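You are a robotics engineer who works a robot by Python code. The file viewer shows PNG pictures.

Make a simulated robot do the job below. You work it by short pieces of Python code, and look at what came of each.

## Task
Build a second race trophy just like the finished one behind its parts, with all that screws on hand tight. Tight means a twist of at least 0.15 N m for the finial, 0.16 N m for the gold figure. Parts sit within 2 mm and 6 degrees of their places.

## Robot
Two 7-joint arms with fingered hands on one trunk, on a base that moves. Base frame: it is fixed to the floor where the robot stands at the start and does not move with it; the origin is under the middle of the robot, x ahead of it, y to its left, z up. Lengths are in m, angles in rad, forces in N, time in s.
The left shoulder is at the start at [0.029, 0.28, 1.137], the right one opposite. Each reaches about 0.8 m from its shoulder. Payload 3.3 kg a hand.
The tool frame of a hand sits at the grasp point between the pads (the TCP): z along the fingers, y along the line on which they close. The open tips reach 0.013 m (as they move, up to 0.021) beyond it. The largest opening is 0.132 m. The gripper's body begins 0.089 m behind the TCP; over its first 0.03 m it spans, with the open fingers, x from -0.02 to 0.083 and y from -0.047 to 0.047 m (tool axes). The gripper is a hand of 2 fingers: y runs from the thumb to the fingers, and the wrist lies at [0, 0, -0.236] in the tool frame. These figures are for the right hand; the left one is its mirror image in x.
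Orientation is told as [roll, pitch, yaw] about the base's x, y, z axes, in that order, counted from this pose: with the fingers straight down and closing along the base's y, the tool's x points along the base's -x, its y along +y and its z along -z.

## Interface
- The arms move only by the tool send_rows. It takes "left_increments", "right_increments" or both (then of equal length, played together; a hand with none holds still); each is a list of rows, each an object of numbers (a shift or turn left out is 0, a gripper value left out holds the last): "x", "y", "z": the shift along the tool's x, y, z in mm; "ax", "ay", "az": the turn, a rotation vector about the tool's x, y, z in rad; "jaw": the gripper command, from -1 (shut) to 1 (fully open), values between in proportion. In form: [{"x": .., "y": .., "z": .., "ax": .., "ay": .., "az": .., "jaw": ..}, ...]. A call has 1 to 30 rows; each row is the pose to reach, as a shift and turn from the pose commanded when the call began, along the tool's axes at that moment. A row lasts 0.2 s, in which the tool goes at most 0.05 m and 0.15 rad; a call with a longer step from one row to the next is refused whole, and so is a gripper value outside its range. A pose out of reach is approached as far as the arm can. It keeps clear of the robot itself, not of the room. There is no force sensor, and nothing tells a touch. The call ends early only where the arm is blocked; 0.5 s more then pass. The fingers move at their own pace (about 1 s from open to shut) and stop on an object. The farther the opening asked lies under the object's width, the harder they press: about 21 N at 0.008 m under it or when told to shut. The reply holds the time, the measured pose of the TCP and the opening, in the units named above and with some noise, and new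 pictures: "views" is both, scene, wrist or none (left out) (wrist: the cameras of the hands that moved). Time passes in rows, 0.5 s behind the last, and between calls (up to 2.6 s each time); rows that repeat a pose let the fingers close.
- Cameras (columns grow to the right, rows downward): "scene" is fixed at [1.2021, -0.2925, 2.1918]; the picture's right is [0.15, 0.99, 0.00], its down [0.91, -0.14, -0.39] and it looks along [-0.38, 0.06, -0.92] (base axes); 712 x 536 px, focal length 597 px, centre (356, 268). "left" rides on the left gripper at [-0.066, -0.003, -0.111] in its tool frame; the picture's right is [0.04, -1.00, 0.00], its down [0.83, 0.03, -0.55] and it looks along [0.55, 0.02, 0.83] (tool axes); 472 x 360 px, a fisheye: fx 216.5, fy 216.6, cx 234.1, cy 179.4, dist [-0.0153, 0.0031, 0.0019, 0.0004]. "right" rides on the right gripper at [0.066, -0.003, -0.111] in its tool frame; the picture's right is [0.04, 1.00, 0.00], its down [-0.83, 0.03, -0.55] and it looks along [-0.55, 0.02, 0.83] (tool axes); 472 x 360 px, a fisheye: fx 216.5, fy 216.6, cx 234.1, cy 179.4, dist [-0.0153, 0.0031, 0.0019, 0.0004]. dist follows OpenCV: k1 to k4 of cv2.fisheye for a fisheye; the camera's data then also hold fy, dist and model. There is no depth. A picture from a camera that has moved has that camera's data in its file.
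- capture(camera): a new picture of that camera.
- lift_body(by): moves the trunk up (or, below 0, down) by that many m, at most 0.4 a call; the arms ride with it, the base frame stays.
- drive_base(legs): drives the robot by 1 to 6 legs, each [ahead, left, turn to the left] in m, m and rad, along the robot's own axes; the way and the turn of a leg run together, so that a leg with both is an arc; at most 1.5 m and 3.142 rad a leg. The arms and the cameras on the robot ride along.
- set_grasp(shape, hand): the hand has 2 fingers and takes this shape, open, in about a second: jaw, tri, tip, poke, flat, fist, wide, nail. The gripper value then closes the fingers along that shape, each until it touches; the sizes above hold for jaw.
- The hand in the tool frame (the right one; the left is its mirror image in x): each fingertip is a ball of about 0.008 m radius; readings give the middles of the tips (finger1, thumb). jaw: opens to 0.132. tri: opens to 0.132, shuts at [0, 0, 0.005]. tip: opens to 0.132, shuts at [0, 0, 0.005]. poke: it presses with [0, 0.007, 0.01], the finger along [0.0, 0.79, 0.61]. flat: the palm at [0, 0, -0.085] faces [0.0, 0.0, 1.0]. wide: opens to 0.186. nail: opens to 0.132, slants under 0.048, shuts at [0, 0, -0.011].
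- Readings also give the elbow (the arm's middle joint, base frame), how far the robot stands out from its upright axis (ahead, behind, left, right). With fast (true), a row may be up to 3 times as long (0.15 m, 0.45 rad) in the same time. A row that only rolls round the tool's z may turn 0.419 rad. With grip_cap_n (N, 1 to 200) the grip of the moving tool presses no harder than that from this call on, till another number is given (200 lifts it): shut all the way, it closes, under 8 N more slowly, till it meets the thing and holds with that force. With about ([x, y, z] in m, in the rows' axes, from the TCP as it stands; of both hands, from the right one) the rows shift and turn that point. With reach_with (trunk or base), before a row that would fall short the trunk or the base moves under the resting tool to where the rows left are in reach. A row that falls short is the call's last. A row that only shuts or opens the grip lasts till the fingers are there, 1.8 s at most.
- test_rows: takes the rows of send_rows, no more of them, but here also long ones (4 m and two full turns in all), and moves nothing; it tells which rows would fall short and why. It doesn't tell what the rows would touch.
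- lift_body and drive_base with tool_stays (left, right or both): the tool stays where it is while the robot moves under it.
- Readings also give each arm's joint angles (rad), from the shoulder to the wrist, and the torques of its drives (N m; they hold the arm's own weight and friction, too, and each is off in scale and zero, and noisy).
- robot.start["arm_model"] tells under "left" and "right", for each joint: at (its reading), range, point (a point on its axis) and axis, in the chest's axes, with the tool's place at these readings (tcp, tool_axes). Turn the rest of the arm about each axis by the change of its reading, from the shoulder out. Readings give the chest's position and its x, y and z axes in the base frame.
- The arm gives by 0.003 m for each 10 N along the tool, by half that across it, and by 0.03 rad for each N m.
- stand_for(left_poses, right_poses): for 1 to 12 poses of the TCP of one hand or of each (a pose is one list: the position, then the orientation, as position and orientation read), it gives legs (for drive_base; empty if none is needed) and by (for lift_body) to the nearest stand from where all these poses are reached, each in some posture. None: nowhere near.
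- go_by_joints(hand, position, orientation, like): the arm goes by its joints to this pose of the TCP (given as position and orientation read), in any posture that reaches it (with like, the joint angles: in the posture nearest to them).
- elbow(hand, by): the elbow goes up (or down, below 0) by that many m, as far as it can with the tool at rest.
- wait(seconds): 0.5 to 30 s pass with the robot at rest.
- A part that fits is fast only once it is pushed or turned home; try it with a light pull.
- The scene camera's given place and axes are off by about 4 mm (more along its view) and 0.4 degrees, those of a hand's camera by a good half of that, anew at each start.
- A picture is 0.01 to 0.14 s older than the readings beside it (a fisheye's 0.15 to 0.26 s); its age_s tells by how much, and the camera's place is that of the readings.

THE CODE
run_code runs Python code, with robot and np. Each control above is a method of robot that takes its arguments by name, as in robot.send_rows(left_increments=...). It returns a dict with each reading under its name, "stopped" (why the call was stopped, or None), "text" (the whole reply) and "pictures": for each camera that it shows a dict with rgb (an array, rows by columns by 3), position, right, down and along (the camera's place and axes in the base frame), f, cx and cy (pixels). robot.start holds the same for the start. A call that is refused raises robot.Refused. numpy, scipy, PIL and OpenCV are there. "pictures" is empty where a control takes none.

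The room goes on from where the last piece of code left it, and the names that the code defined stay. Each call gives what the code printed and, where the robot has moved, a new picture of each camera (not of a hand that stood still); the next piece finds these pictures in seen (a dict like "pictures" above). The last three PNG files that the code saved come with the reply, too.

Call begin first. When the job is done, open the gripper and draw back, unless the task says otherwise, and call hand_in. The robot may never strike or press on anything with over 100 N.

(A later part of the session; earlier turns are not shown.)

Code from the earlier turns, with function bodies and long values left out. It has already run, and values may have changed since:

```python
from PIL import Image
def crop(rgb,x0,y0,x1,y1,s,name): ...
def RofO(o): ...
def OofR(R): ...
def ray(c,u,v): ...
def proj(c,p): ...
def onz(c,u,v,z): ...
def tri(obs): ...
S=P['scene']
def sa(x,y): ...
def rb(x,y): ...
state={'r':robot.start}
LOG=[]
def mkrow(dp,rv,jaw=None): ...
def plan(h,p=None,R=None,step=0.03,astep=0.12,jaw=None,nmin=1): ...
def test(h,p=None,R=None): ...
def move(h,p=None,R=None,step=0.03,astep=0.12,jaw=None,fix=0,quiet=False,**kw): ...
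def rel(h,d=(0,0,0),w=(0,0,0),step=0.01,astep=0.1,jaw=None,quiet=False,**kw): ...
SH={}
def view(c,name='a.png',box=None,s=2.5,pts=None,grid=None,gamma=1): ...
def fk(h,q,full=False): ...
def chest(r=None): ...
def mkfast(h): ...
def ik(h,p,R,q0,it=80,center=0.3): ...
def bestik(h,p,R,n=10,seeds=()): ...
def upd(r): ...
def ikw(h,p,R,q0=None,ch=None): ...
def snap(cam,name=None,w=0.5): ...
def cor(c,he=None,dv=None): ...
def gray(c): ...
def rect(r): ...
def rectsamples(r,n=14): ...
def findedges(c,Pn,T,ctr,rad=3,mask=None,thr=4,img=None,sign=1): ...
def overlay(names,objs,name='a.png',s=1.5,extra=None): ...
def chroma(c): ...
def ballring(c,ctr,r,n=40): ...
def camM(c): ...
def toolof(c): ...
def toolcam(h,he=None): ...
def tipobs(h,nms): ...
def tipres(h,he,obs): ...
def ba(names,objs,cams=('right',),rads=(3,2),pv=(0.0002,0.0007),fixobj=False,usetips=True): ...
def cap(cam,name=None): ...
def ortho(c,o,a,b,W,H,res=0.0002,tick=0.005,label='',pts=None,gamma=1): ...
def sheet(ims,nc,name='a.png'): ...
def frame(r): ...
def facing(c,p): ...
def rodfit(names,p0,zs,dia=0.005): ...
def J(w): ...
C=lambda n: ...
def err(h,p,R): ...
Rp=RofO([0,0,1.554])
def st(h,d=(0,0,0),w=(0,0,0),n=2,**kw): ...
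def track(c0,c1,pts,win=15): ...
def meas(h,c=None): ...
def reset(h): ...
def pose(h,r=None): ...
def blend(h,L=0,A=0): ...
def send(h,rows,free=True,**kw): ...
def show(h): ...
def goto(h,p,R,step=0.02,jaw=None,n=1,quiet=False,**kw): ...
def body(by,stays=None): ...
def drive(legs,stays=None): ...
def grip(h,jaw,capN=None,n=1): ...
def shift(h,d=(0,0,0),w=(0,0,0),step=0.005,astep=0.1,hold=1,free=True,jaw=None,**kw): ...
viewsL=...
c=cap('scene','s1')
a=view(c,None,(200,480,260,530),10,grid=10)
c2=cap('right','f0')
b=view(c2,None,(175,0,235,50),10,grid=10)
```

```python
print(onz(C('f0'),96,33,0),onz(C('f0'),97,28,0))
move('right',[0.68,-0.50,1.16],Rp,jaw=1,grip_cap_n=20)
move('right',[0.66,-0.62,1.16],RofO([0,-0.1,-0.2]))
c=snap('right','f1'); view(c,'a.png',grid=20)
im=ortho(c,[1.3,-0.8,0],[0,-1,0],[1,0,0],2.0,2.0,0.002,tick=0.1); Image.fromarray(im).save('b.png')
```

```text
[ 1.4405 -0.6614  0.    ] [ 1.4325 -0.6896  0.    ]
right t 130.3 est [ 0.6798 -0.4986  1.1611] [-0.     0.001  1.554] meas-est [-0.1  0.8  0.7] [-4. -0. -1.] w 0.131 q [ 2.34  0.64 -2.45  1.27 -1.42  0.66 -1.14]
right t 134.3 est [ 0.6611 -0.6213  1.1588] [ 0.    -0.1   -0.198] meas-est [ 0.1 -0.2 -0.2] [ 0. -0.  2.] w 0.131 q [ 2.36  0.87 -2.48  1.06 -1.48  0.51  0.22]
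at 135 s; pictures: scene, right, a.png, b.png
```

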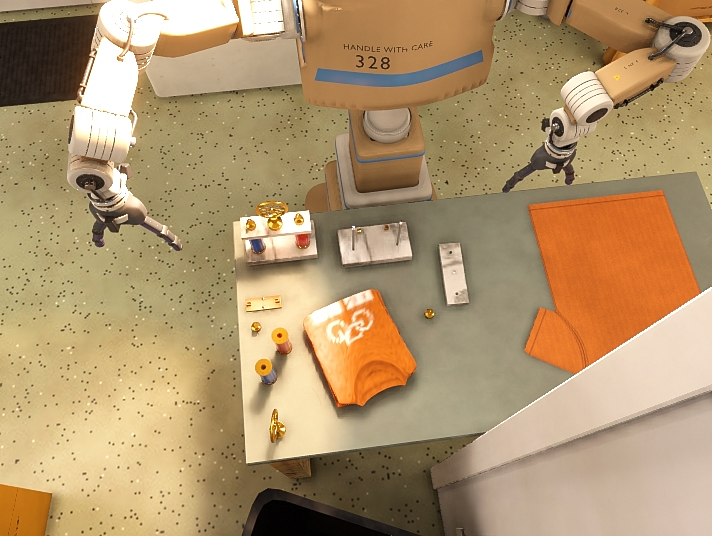

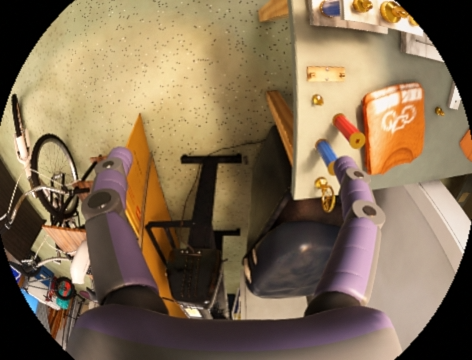

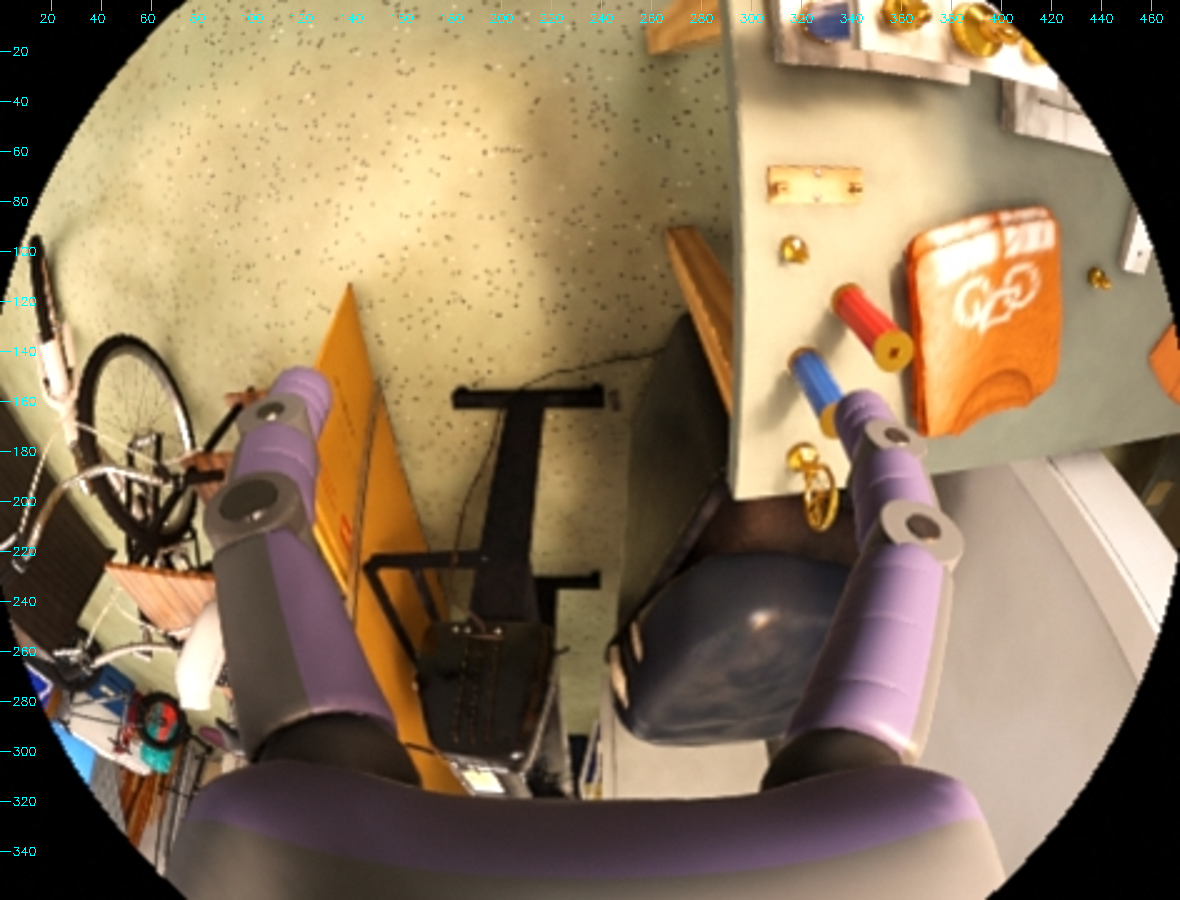

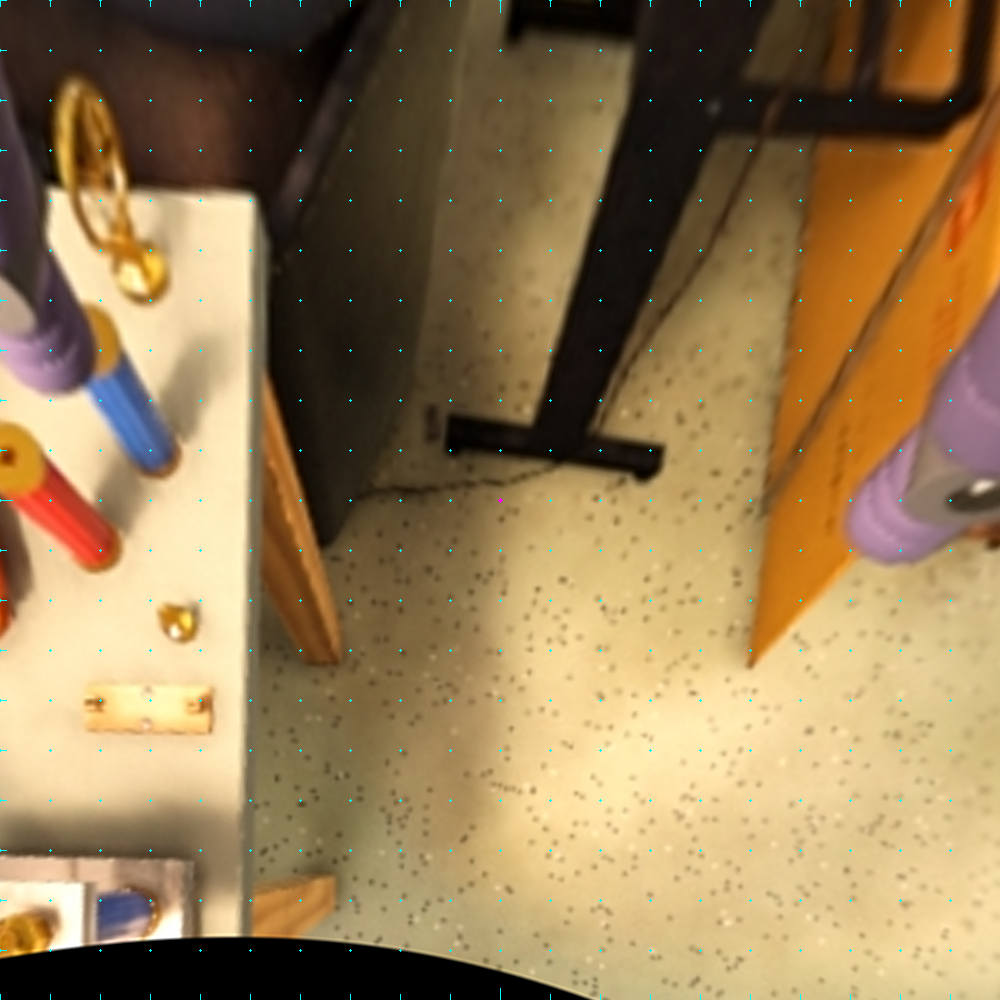

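```python
for kw in(dict(left_poses=[[1.45,-0.665,0.01,0,0,np.pi]]),dict(left_poses=[[1.45,-0.665,0.01,0,0,np.pi/2]]),dict(left_poses=[[1.45,-0.665,0.01,0,0.5,np.pi]]),dict(right_poses=[[1.45,-0.665,0.01,0,0,0]])):
    r=robot.stand_for(**kw); print(r['text'])
move('right',[0.52,-0.40,1.18],RofO([0,0,0]))
body(0.14)
c=cap('right','f2'); view(c,'a.png',grid=20); print(state['r']['text'])
```

```text
legs: None
by: None
legs: None
by: None
legs: None
by: None
legs: None
by: None
right t 137.6 est [ 0.5184 -0.3991  1.1815] [-0.     0.001 -0.001] meas-est [-0.5  0.3  0.5] [-1.  2. -1.] w 0.131 q [ 2.74  0.9  -2.24  2.31 -1.38  0.69  1.24]
chest [0.2527, -0.0591, 1.4489]
time_s: 139.9
left_position: [0.5491, 0.2405, 1.1291]
left_orientation: [0.0, -0.002, 3.142]
left_gripper_width: 0.132
left_shape: jaw
left_fingertips: [[-0.0003, 0.0741, 0.0052], [0.0003, -0.0743, 0.0047]]
left_joint angles: [1.644, 0.876, -1.724, 2.224, -1.464, -0.023, 1.342]
left_joint torques: [10.13, 0.05, 4.94, -0.09, -0.05, 0.1, 0.1]
left_elbow: [0.4753, 0.4268, 1.4611]
right_position: [0.5198, -0.3984, 1.3206]
right_orientation: [-0.001, 0.003, -0.001]
right_gripper_width: 0.131
right_shape: jaw
right_fingertips: [[-0.0001, 0.0739, 0.0046], [0.0004, -0.0743, 0.0049]]
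right_joint angles: [2.642, 0.925, -2.115, 2.293, -1.461, 0.679, 1.232]
right_joint torques: [6.99, -5.05, 4.44, -2.61, -0.12, 0.11, -0.12]
right_elbow: [0.3774, -0.5553, 1.612]
trunk travel left (down, up): [-0.73, 0.03]
robot x, y, heading: [0.2517, -0.0596, -0.0]
stands out: [0.349, 0.297, 0.55, 0.568]
chest position: [0.2527, -0.0591, 1.4489]
chest axes: [[1.0, 0.0, -0.003], [0.0, 1.0, 0.0002], [0.003, -0.0002, 1.0]]
at 140 s; pictures: scene, right, left, a.png
```

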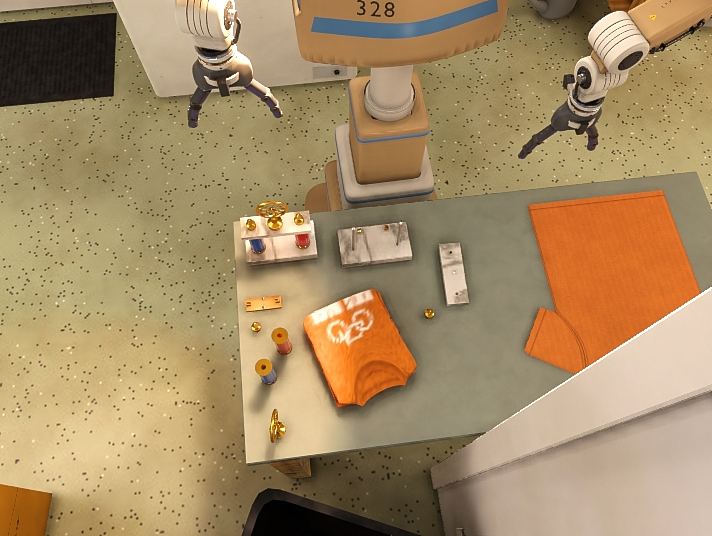

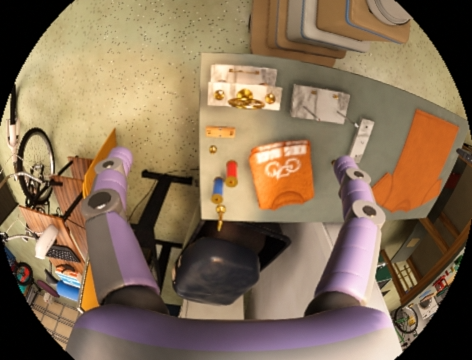

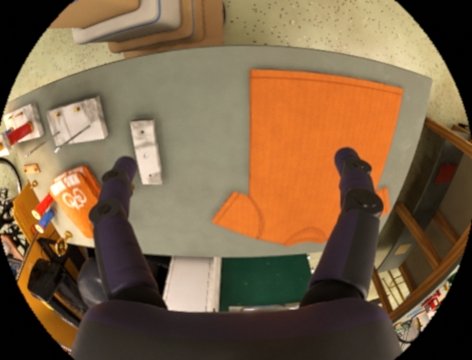

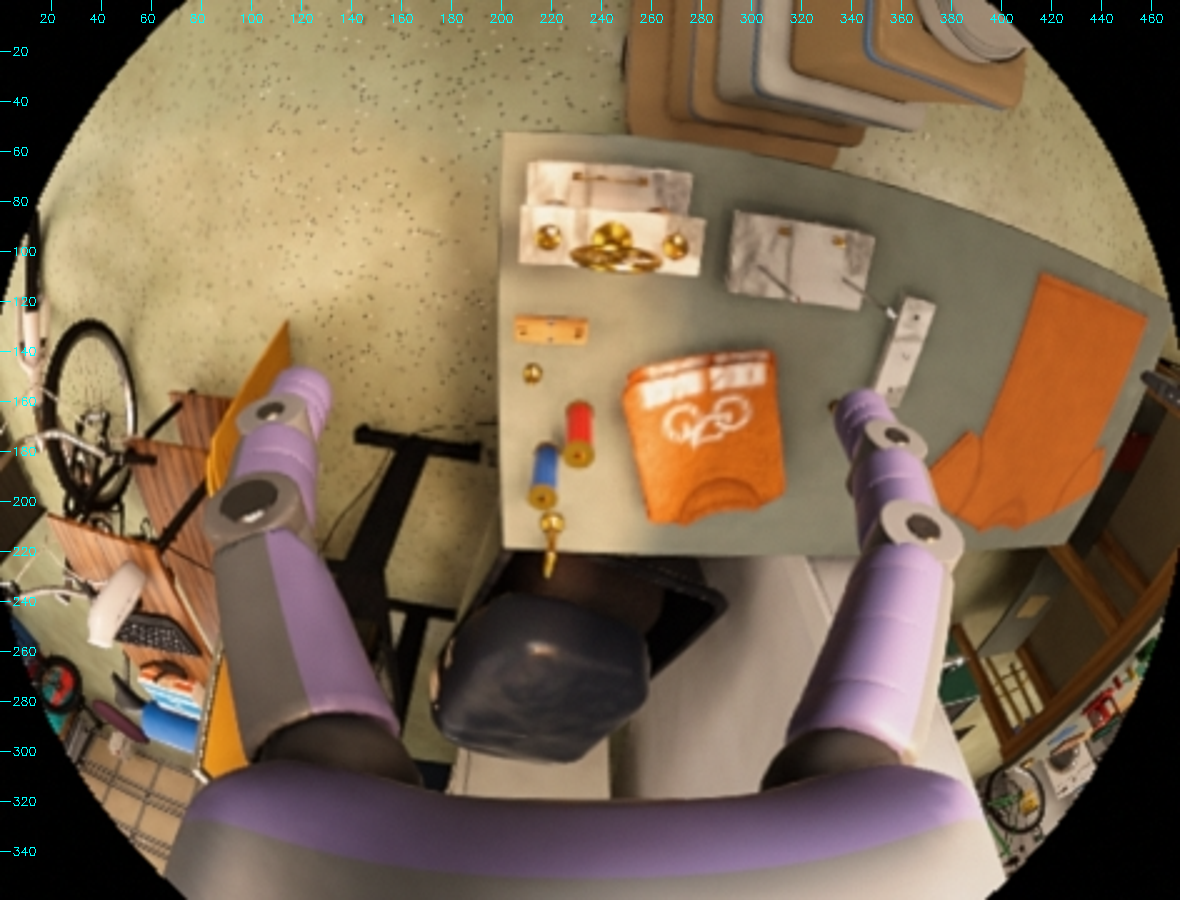

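```python
drive([[-0.22,0,0],[0,-0.84,0]])
x,y,_=state['r']['robot x, y, heading']
for z in(0.3,0.15,0.05,0.01):
  for o in([0,0,np.pi],[0,0,np.pi/2]):
    r=robot.stand_for(left_poses=[[x+0.4,y+0.25,z]+o]); print(z,o,r['text'].replace('\n',' '))
print(robot.stand_for(left_poses=[[1.45,-0.665,0.01,0,0,np.pi]])['text'])
c=cap('left','f3'); view(c,'a.png',grid=20); c=cap('right','f4'); view(c,'b.png',grid=20)
```

```text
base [0.021, -0.904, -0.001] chest [0.0245, -0.9026, 1.4472]
0.3 [0, 0, 3.141592653589793] legs: [] by: -0.6
0.3 [0, 0, 1.5707963267948966] legs: [] by: -0.6
0.15 [0, 0, 3.141592653589793] legs: [[0.075, 0.0, 0.0]] by: -0.7
0.15 [0, 0, 1.5707963267948966] legs: [[0.075, 0.0, 0.0]] by: -0.7
0.05 [0, 0, 3.141592653589793] legs: [[0.225, -0.075, 0.0]] by: -0.7
0.05 [0, 0, 1.5707963267948966] legs: [[0.225, -0.075, 0.0]] by: -0.7
0.01 [0, 0, 3.141592653589793] legs: [[0.225, -0.075, 0.0]] by: -0.7
0.01 [0, 0, 1.5707963267948966] legs: [[0.225, -0.075, 0.0]] by: -0.7
legs: None
by: None
at 147 s; pictures: scene, right, left, a.png, b.png
```

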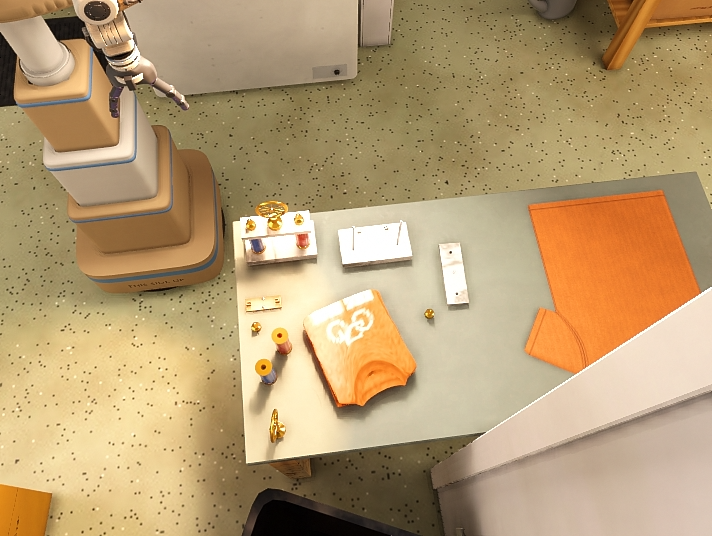

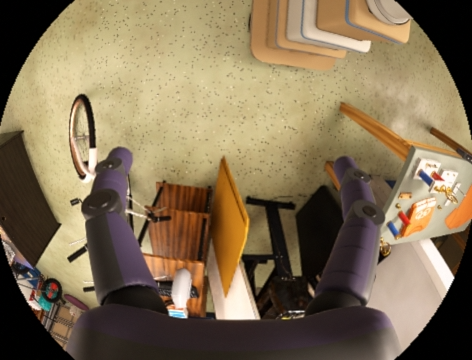

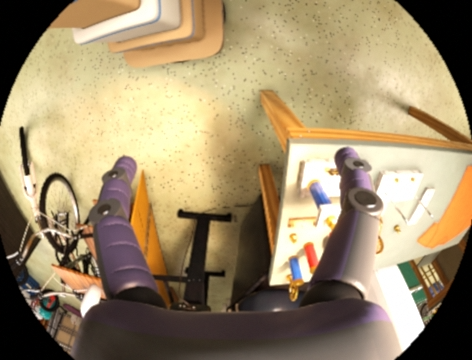

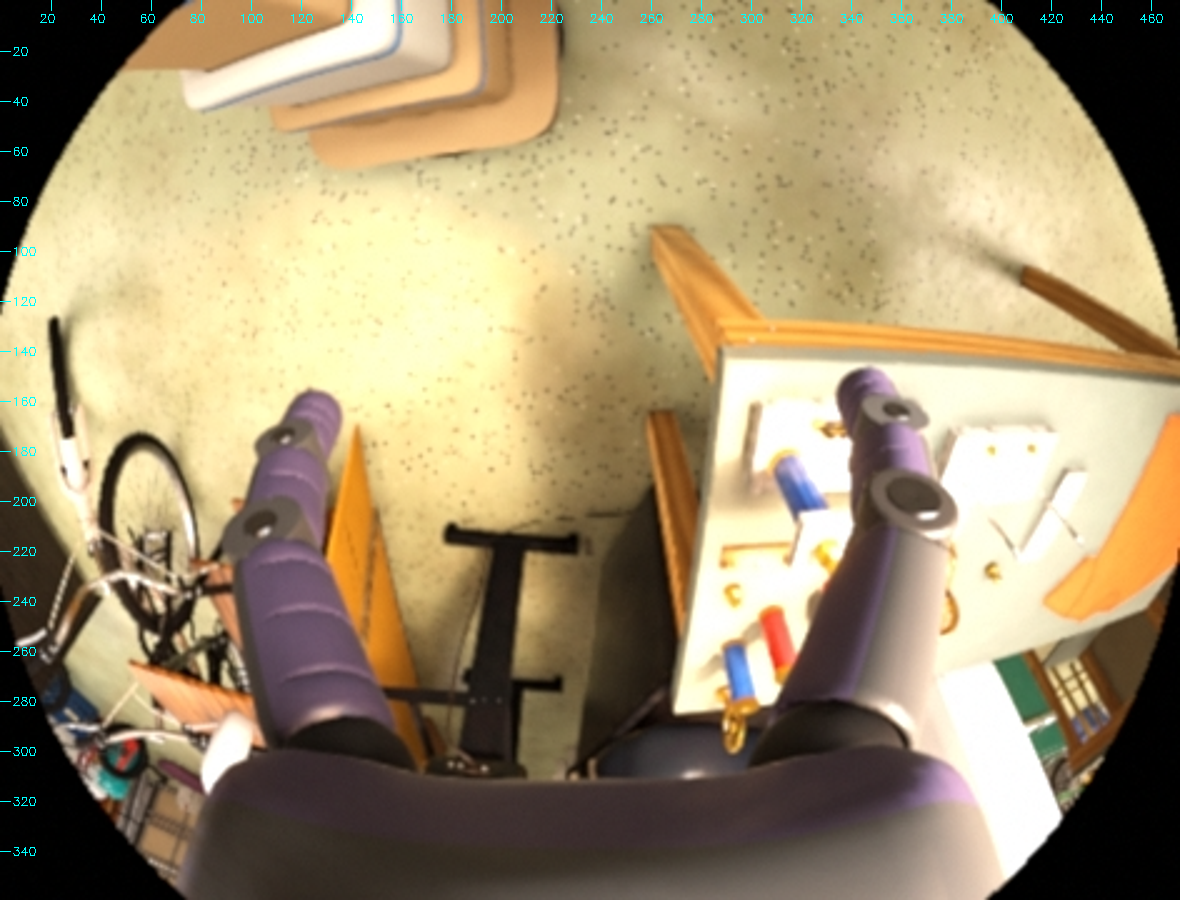

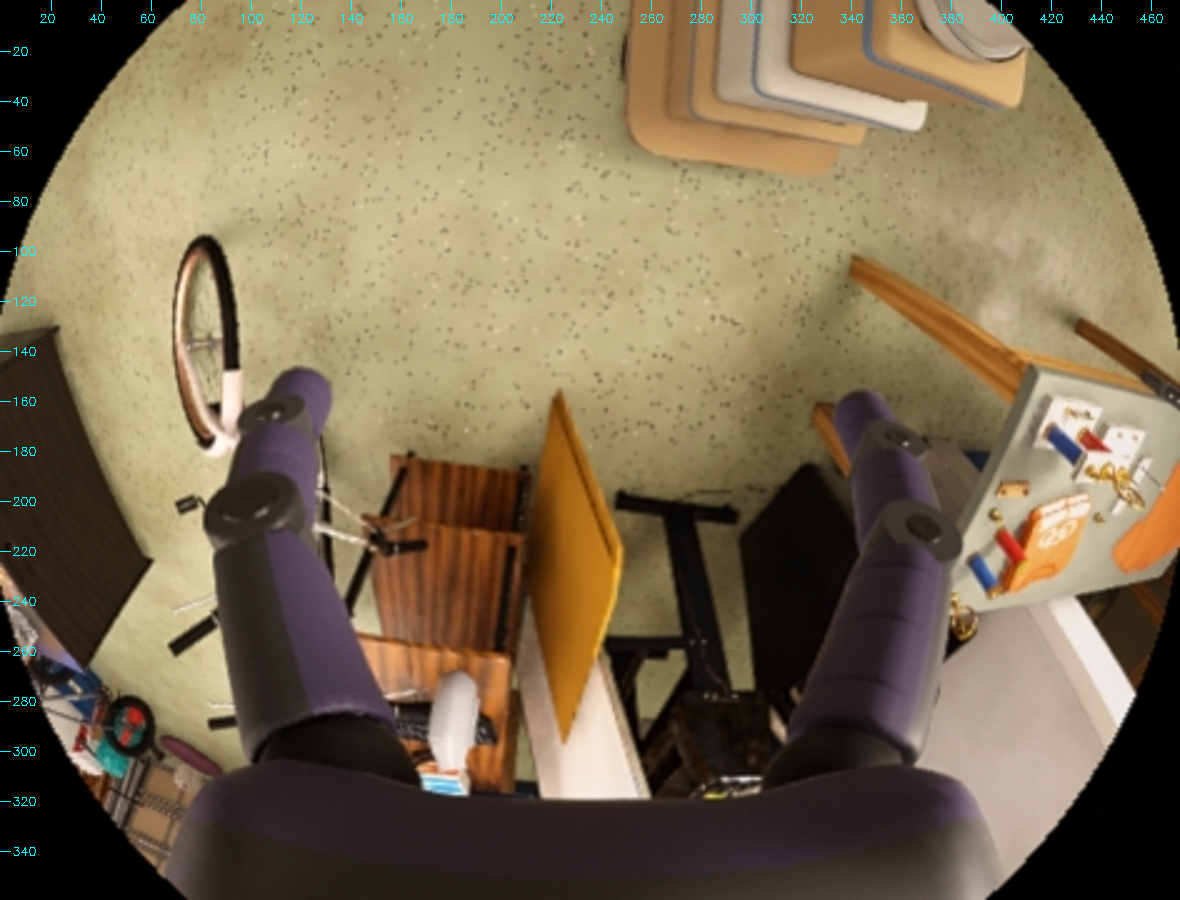

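```python
print('bolts',tri([(C('f1'),194,222.5),(C('f3'),194,280),(C('f4'),276,256)]))
print('foot L end',tri([(C('f1'),241,158),(C('f3'),230,217),(C('f4'),294,205),(C('f2'),192,181)]))
print('foot R end',tri([(C('f1'),181,159),(C('f3'),177,214),(C('f4'),246,200),(C('f2'),142,173)]))
print('housing',tri([(C('f1'),190,251),(C('f3'),184,306),(C('f4'),285,278)]))
print('bin corner',tri([(C('f1'),273,127),(C('f4'),322,185)]),'bin c2',onz(C('f4'),296,216,0),onz(C('f3'),238,234,0))
print('card',tri([(C('f1'),139,113),(C('f3'),142,170),(C('f4'),223,156)]))
print('rim',tri([(S,264,491),(C('f2'),205,219)]))
for yaw in(0,np.pi/2,np.pi,-np.pi/2):
  for d in([-0.17,0.40,-0.70],[-0.10,0.45,-0.70],[0.0,0.48,-0.70]):
    o=bestik('left',np.array(d),RofO([0,0,yaw]),4,[np.array([-0.6,0.3,0,0.8,0,0,0.]),np.array([-0.6,0.3,0,0.8,0,0,2.]),np.array([-0.6,0.3,0,0.8,0,0,-2.])])
    print(round(yaw,2),d,[(round(m,2),np.round(q,2),np.round(el,2)) for m,q,el in o[:2]])
```

```text
bolts (array([ 1.3849, -0.919 ,  0.5902]), array([ 3.0389,  0.3768, -4.2301, -0.8645,  0.7884,  0.2526]))
foot L end (array([ 1.4032, -0.6858,  0.0398]), array([ 0.485 , -0.4455,  0.1231,  1.1209, -0.7533,  0.2997, -0.0341, -0.9921]))
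foot R end (array([ 1.3542, -1.1015,  0.0353]), array([ 0.3315,  0.2886, -0.6026,  0.076 ,  0.1422, -0.2512,  0.1744, -0.1611]))
housing (array([ 1.3201, -0.9088,  0.7982]), array([-0.418 ,  0.4626,  0.5212, -0.2717,  0.0131, -0.3451]))
bin corner (array([ 1.2168, -0.4529,  0.0002]), array([ 0.1831, -0.6304, -0.3902,  0.7724])) bin c2 [ 1.5683 -0.6138  0.    ] [ 1.6323 -0.6332  0.    ]
card (array([ 0.9676, -1.2975,  0.0009]), array([ 0.5592,  0.1788, -0.6492,  0.3902,  0.1398, -0.62  ]))
rim (array([ 1.1116, -0.4895,  0.7611]), array([-0.806 ,  0.0743,  1.583 , -0.1006]))
0 [-0.17, 0.4, -0.7] [(np.float64(0.34), array([-0.75, -0.06,  0.85,  0.97, -0.53, -0.35,  1.04]), array([-0.17,  0.29, -0.23])), (np.float64(0.26), array([-0.89,  0.3 , -0.01,  1.03, -0.18, -0.12,  1.83]), array([-0.18,  0.37, -0.2 ]))]
0 [-0.1, 0.45, -0.7] [(np.float64(0.43), array([-0.63,  0.03,  0.89,  1.03, -0.57, -0.53,  1.12]), array([-0.14,  0.31, -0.25])), (np.float64(0.4), array([-0.75,  0.63, -0.41,  1.1 , -0.12, -0.17,  2.32]), array([-0.13,  0.44, -0.2 ]))]
0 [0.0, 0.48, -0.7] [(np.float64(0.57), array([-0.59,  0.41,  0.25,  1.06, -0.53, -0.46,  1.84]), array([-0.11,  0.4 , -0.24])), (np.float64(0.56), array([-0.59,  0.47,  0.14,  1.06, -0.51, -0.42,  1.94]), array([-0.1 ,  0.42, -0.23]))]
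1.57 [-0.17, 0.4, -0.7] [(np.float64(0.67), array([-0.48,  0.7 , -1.49,  1.  ,  0.44, -0.24, -1.75]), array([-0.09,  0.45, -0.21])), (np.float64(0.58), array([-0.57,  0.68, -1.28,  1.01,  0.38, -0.2 , -1.89]), array([-0.11,  0.45, -0.21]))]
1.57 [-0.1, 0.45, -0.7] [(np.float64(0.89), array([-0.24,  0.85, -1.68,  1.08,  0.33, -0.23, -1.57]), array([-0.04,  0.48, -0.21])), (np.float64(0.8), array([-0.2 ,  0.85, -1.76,  1.07,  0.35, -0.25, -1.52]), array([-0.03,  0.48, -0.21]))]
1.57 [0.0, 0.48, -0.7] [(np.float64(0.96), array([-0.2 ,  0.93, -1.27,  1.12, -0.05, -0.18, -1.74]), array([-0.01,  0.5 , -0.19])), (np.float64(0.78), array([-0.37,  0.87, -0.89,  1.11, -0.17, -0.2 , -1.96]), array([-0.04,  0.49, -0.2 ]))]
3.14 [-0.17, 0.4, -0.7] [(np.float64(0.69), array([-0.46,  0.7 , -1.53,  0.99,  0.45, -0.25, -0.15]), array([-0.09,  0.45, -0.22])), (np.float64(0.48), array([-0.68,  0.65, -1.02,  1.02,  0.29, -0.16, -0.5 ]), array([-0.13,  0.44, -0.2 ]))]
3.14 [-0.1, 0.45, -0.7] [(np.float64(0.54), array([-0.61,  0.77, -0.87,  1.1 ,  0.06, -0.16, -0.49]), array([-0.1 ,  0.47, -0.19])), (np.float64(0.46), array([-0.69,  0.11,  0.69,  1.04, -0.54, -0.45, -1.83]), array([-0.15,  0.33, -0.24]))]
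3.14 [0.0, 0.48, -0.7] [(np.float64(0.97), array([-0.03,  0.94, -1.6 ,  1.12,  0.05, -0.18,  0.01]), array([ 0.01,  0.5 , -0.19])), (np.float64(0.96), array([-0.19,  0.93, -1.29,  1.12, -0.04, -0.18, -0.16]), array([-0.01,  0.5 , -0.19]))]
-1.57 [-0.17, 0.4, -0.7] [(np.float64(0.53), array([-0.63,  0.67, -1.15,  1.02,  0.34, -0.18,  1.16]), array([-0.12,  0.44, -0.21])), (np.float64(0.31), array([-0.71, -0.1 ,  0.97,  0.97, -0.56, -0.39, -0.63]), array([-0.16,  0.28, -0.23]))]
-1.57 [-0.1, 0.45, -0.7] [(np.float64(0.6), array([-0.55,  0.8 , -1.01,  1.1 ,  0.12, -0.17,  1.17]), array([-0.09,  0.47, -0.2 ])), (np.float64(0.39), array([-0.59, -0.02,  1.  ,  1.03, -0.58, -0.59, -0.57]), array([-0.13,  0.3 , -0.25]))]
-1.57 [0.0, 0.48, -0.7] [(np.float64(1.02), array([-0.13,  0.94, -1.41,  1.12, -0.01, -0.18,  1.48]), array([-0.  ,  0.5 , -0.19])), (np.float64(0.75), array([-0.4 ,  0.85, -0.81,  1.11, -0.2 , -0.21,  1.13]), array([-0.05,  0.49, -0.2 ]))]
at 147 s; pictures: none, as the robot has not moved
```

```python
c=cap('scene','s2'); x,y,_=state['r']['robot x, y, heading']
sheet([ortho(c,[x,y,z],[0,-1,0],[1,0,0],0.8,0.8,0.0013,tick=0.05,label=str(z)) for z in(0.05,0.15)],2,'c.png')
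drive([[0.65,0,0]])
c=cap('left','f5'); view(c,'a.png',grid=20)
move('right',[0.98,-1.08,1.30],RofO([0,-0.1,0.2]))
c=snap('right','f6'); view(c,'b.png',grid=20)
```

```text
base [0.676, -0.9029, -0.003] chest [0.6779, -0.9049, 1.4472]
right t 154.7 est [ 0.9809 -1.0809  1.2998] [ 0.002 -0.099  0.201] meas-est [ 0.4 -0.4 -0.1] [2. 1. 1.] w 0.131 q [ 2.42  0.44 -1.92  2.23 -1.12  0.52  1.59]
at 155 s; pictures: scene, right, left, c.png, a.png, b.png
```

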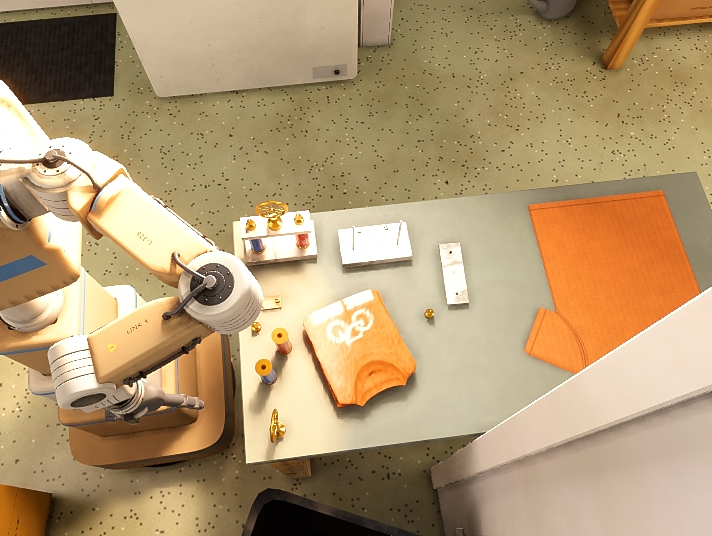

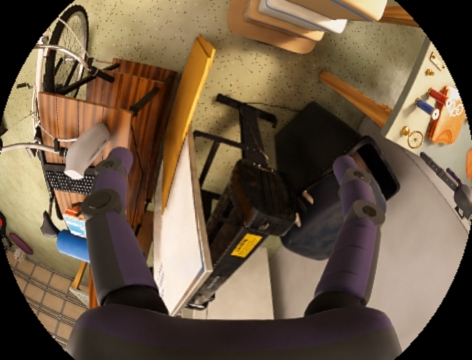

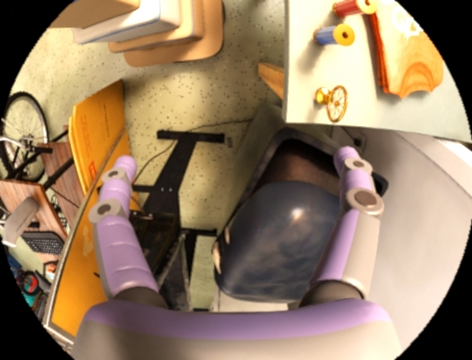

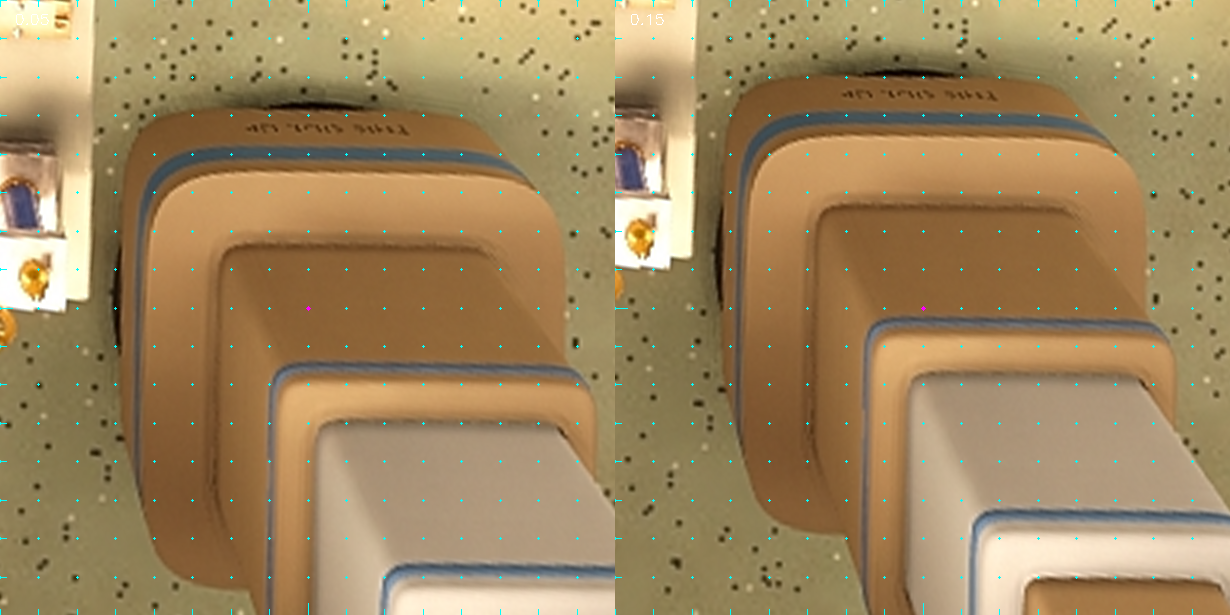

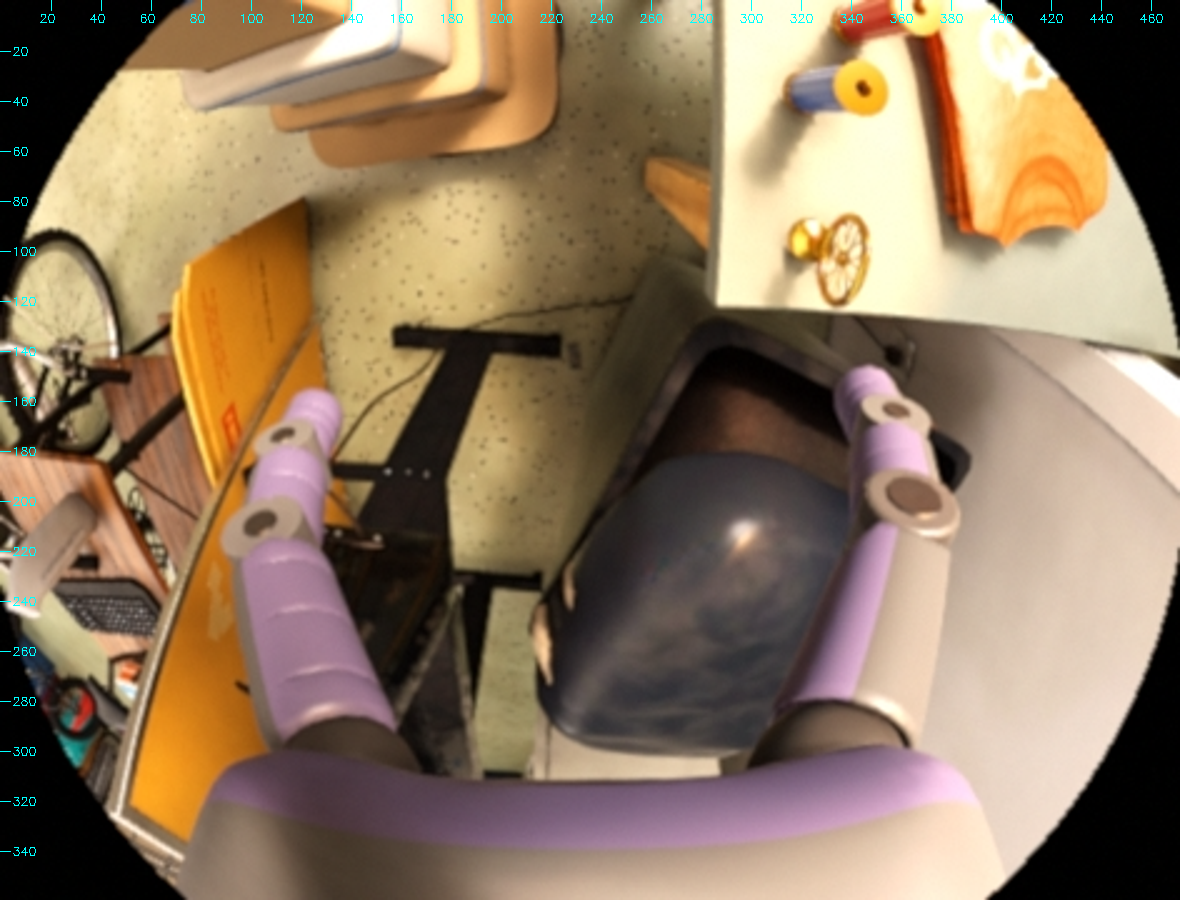

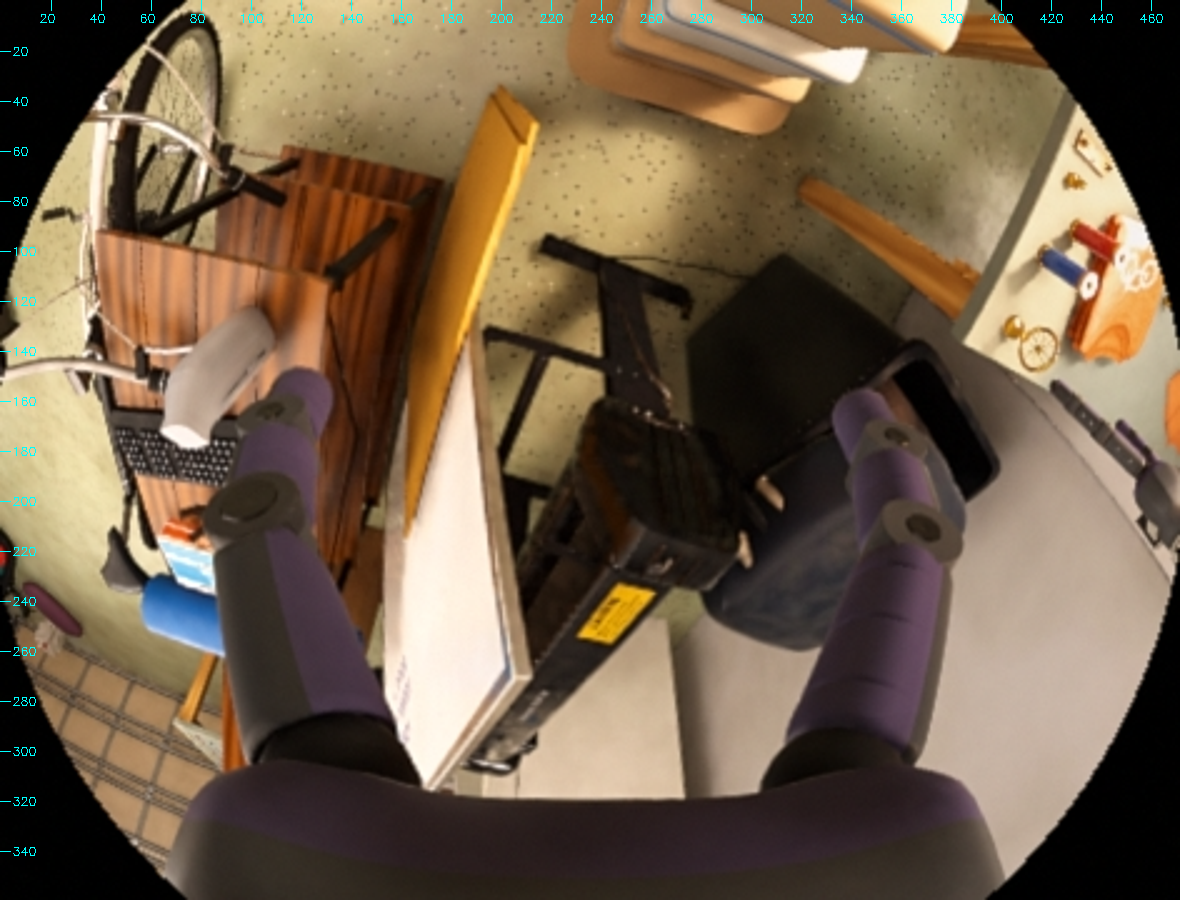

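```python
view(SH['f5'],'a.png',(110,90,330,320),5,grid=10,gamma=0.55)
view(SH['f6'],'b.png',(180,70,400,300),5,grid=10,gamma=0.55)
view(SH['f1'],'c.png',(130,110,350,330),5,grid=10,gamma=0.55)
print(tri([(C('f6'),211,270),(C('f5'),48,326)]))
```

```text
(array([ 1.3184, -1.0434,  1.1982]), array([ 0.0486,  0.3287,  0.02  , -0.3843]))
at 155 s; pictures: a.png, b.png, c.png
```

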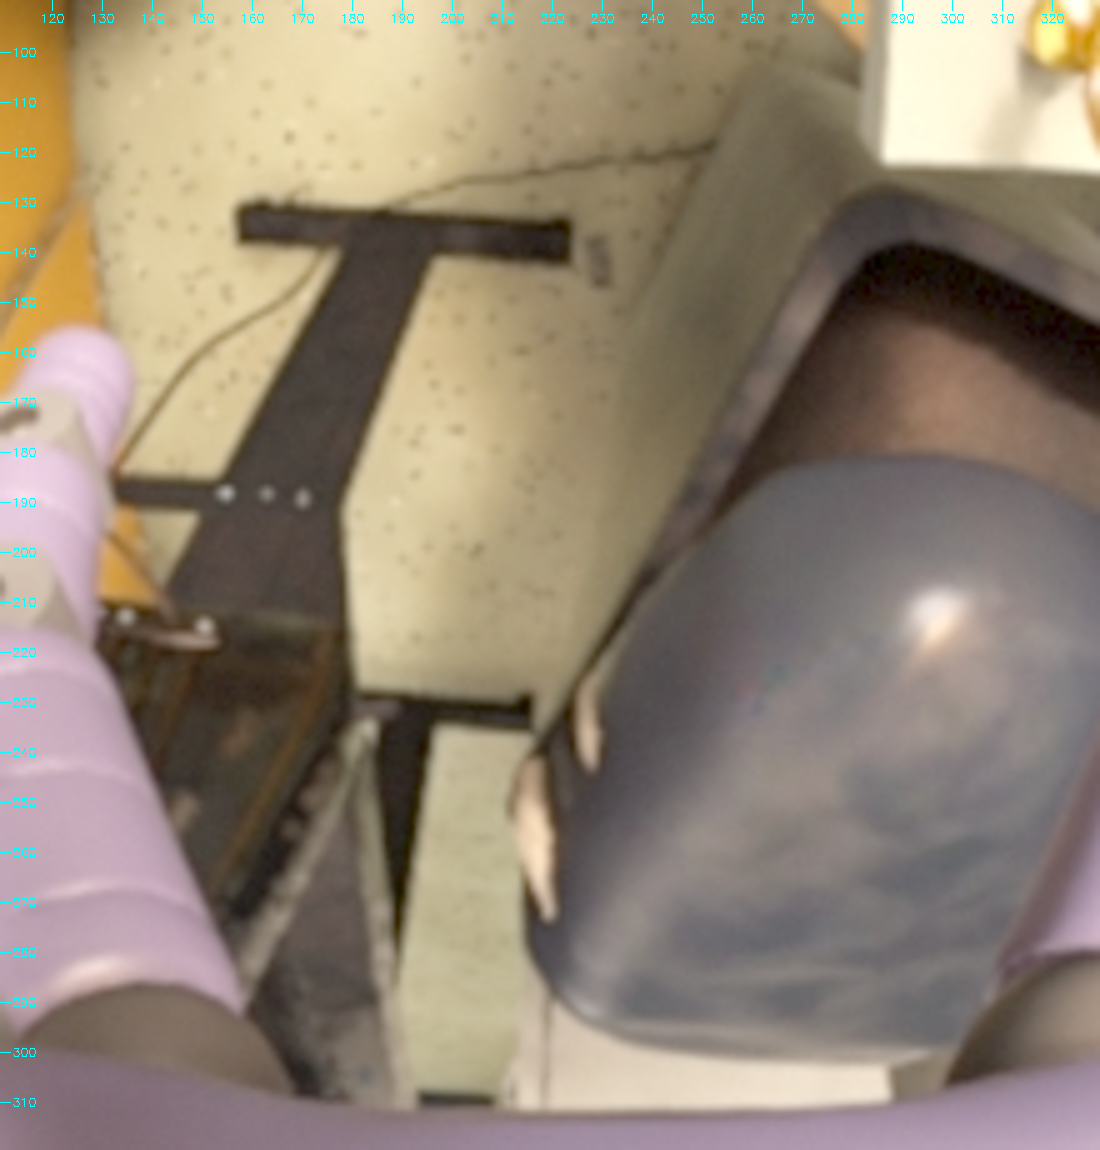

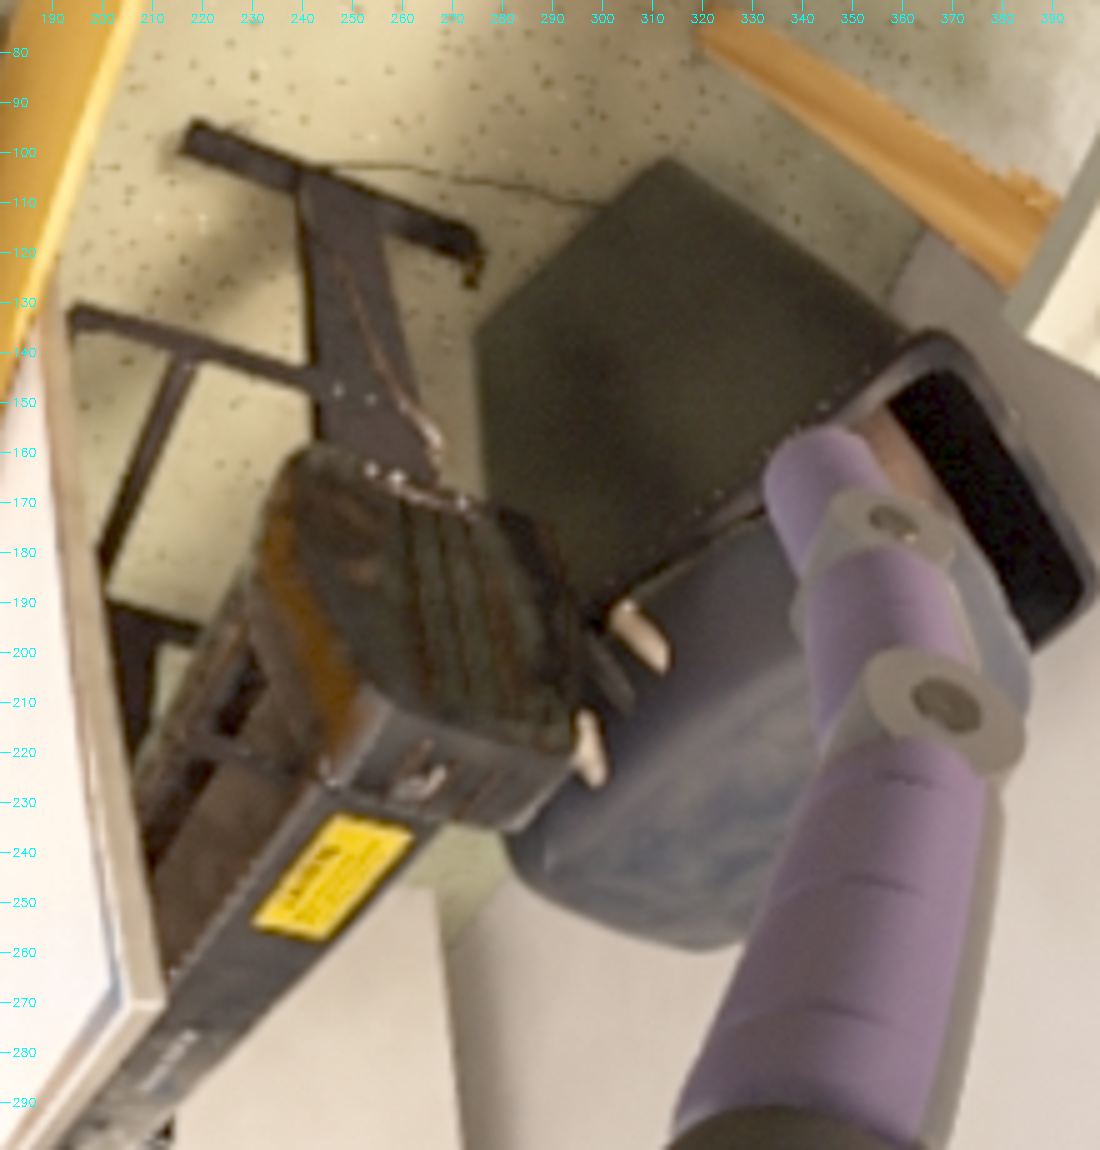

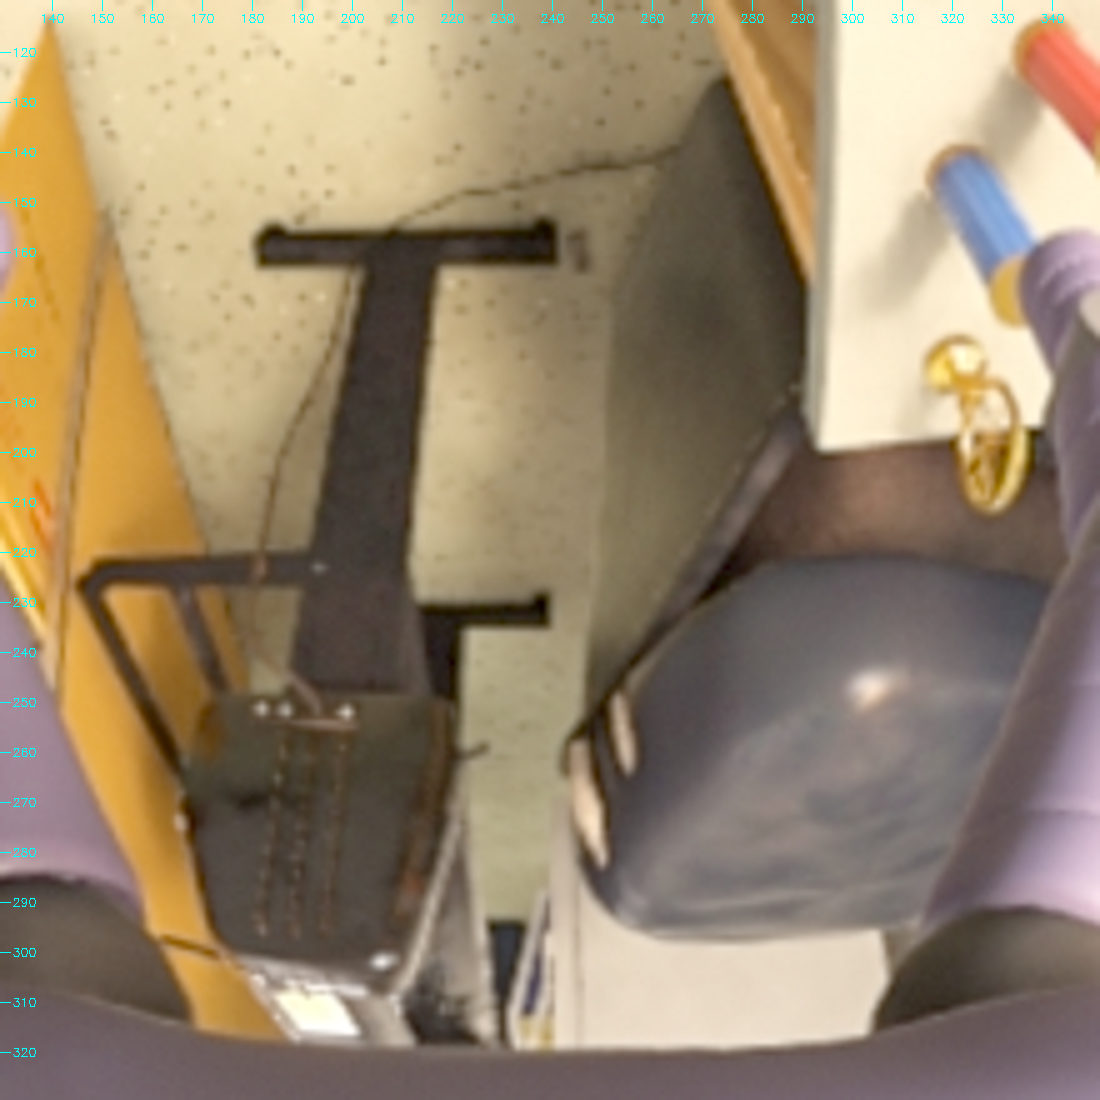

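```python
print('hous LL',tri([(C('f5'),177,213),(C('f1'),220,251),(C('f6'),280,172)]))
print('hous TL',tri([(C('f5'),156,274),(C('f1'),210,300),(C('f6'),294,218)]))
print('hous screw',tri([(C('f5'),150.3,214.5),(C('f1'),199,252),(C('f6'),272.5,169.5)]))
print('bolt',tri([(C('f5'),154.5,188),(C('f1'),193.5,223),(C('f6'),247.2,147.3)]))
print('rim far',tri([(C('f5'),214,243),(C('f1'),244,259)]))
print('rim near',tri([(C('f5'),283,128),(C('f6'),366,136),(S,264,490)]))
print('bin bot far',tri([(C('f5'),233,165),(C('f1'),252,168),(C('f6'),275,136)]))
print('bin bot near',tri([(C('f5'),263,102),(C('f6'),313,101)]))
print('plate',onz(C('f5'),229.2,142,0),onz(C('f1'),245.2,159.8,0))
print('foot end',tri([(C('f5'),223.5,137.5),(C('f1'),241,158.5),(C('f6'),275,118)]))
print('card top',tri([(C('f5'),73,107),(C('f6'),214,49)]))
print('leg',onz(C('f5'),259,63,0),onz(C('f5'),258,75,0))
print(state['r']['stands out'])
```

```text
hous LL (array([ 1.3485, -0.7975,  0.7624]), array([-0.1287,  1.9968, -2.4047, -4.3825,  1.8295,  1.881 ]))
hous TL (array([ 1.3329, -0.8053,  0.995 ]), array([-1.596 ,  2.2338,  1.8064, -3.2634,  0.1825, -0.4053]))
hous screw (array([ 1.304 , -0.8603,  0.8112]), array([-0.2771,  0.4132,  0.3822, -0.3189,  0.0201, -0.2784]))
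bolt (array([ 1.3547, -0.9246,  0.6098]), array([-0.4515,  0.7492,  0.2722, -0.8096,  0.2366, -0.1394]))
rim far (array([ 1.5073, -0.7006,  0.7418]), array([-0.4299,  0.1027,  0.5594, -0.1858]))
rim near (array([ 1.1049, -0.4897,  0.7133]), array([-2.6992,  1.439 ,  1.0228, -0.2017,  1.8184, -1.0491]))
bin bot far (array([ 1.5787, -0.6276, -0.0133]), array([ 1.6638, -5.6194,  0.1204,  4.0341, -2.3887,  1.8865]))
bin bot near (array([ 1.204 , -0.4459, -0.0126]), array([ 0.0602,  0.7018,  0.2241, -0.8278]))
plate [ 1.4471 -0.6564 -0.    ] [ 1.4525 -0.6649  0.    ]
foot end (array([ 1.3913, -0.6873,  0.0639]), array([-0.296 ,  0.3897,  0.1346, -0.3673,  0.2045, -0.0421]))
card top (array([ 0.9854, -1.1449,  0.6509]), array([-0.0483, -0.1427, -0.0243,  0.1479]))
leg [ 0.9655 -0.4687  0.    ] [ 1.0356 -0.4754  0.    ]
[0.349, 0.309, 0.551, 0.445]
at 155 s; pictures: none, as the robot has not moved
```

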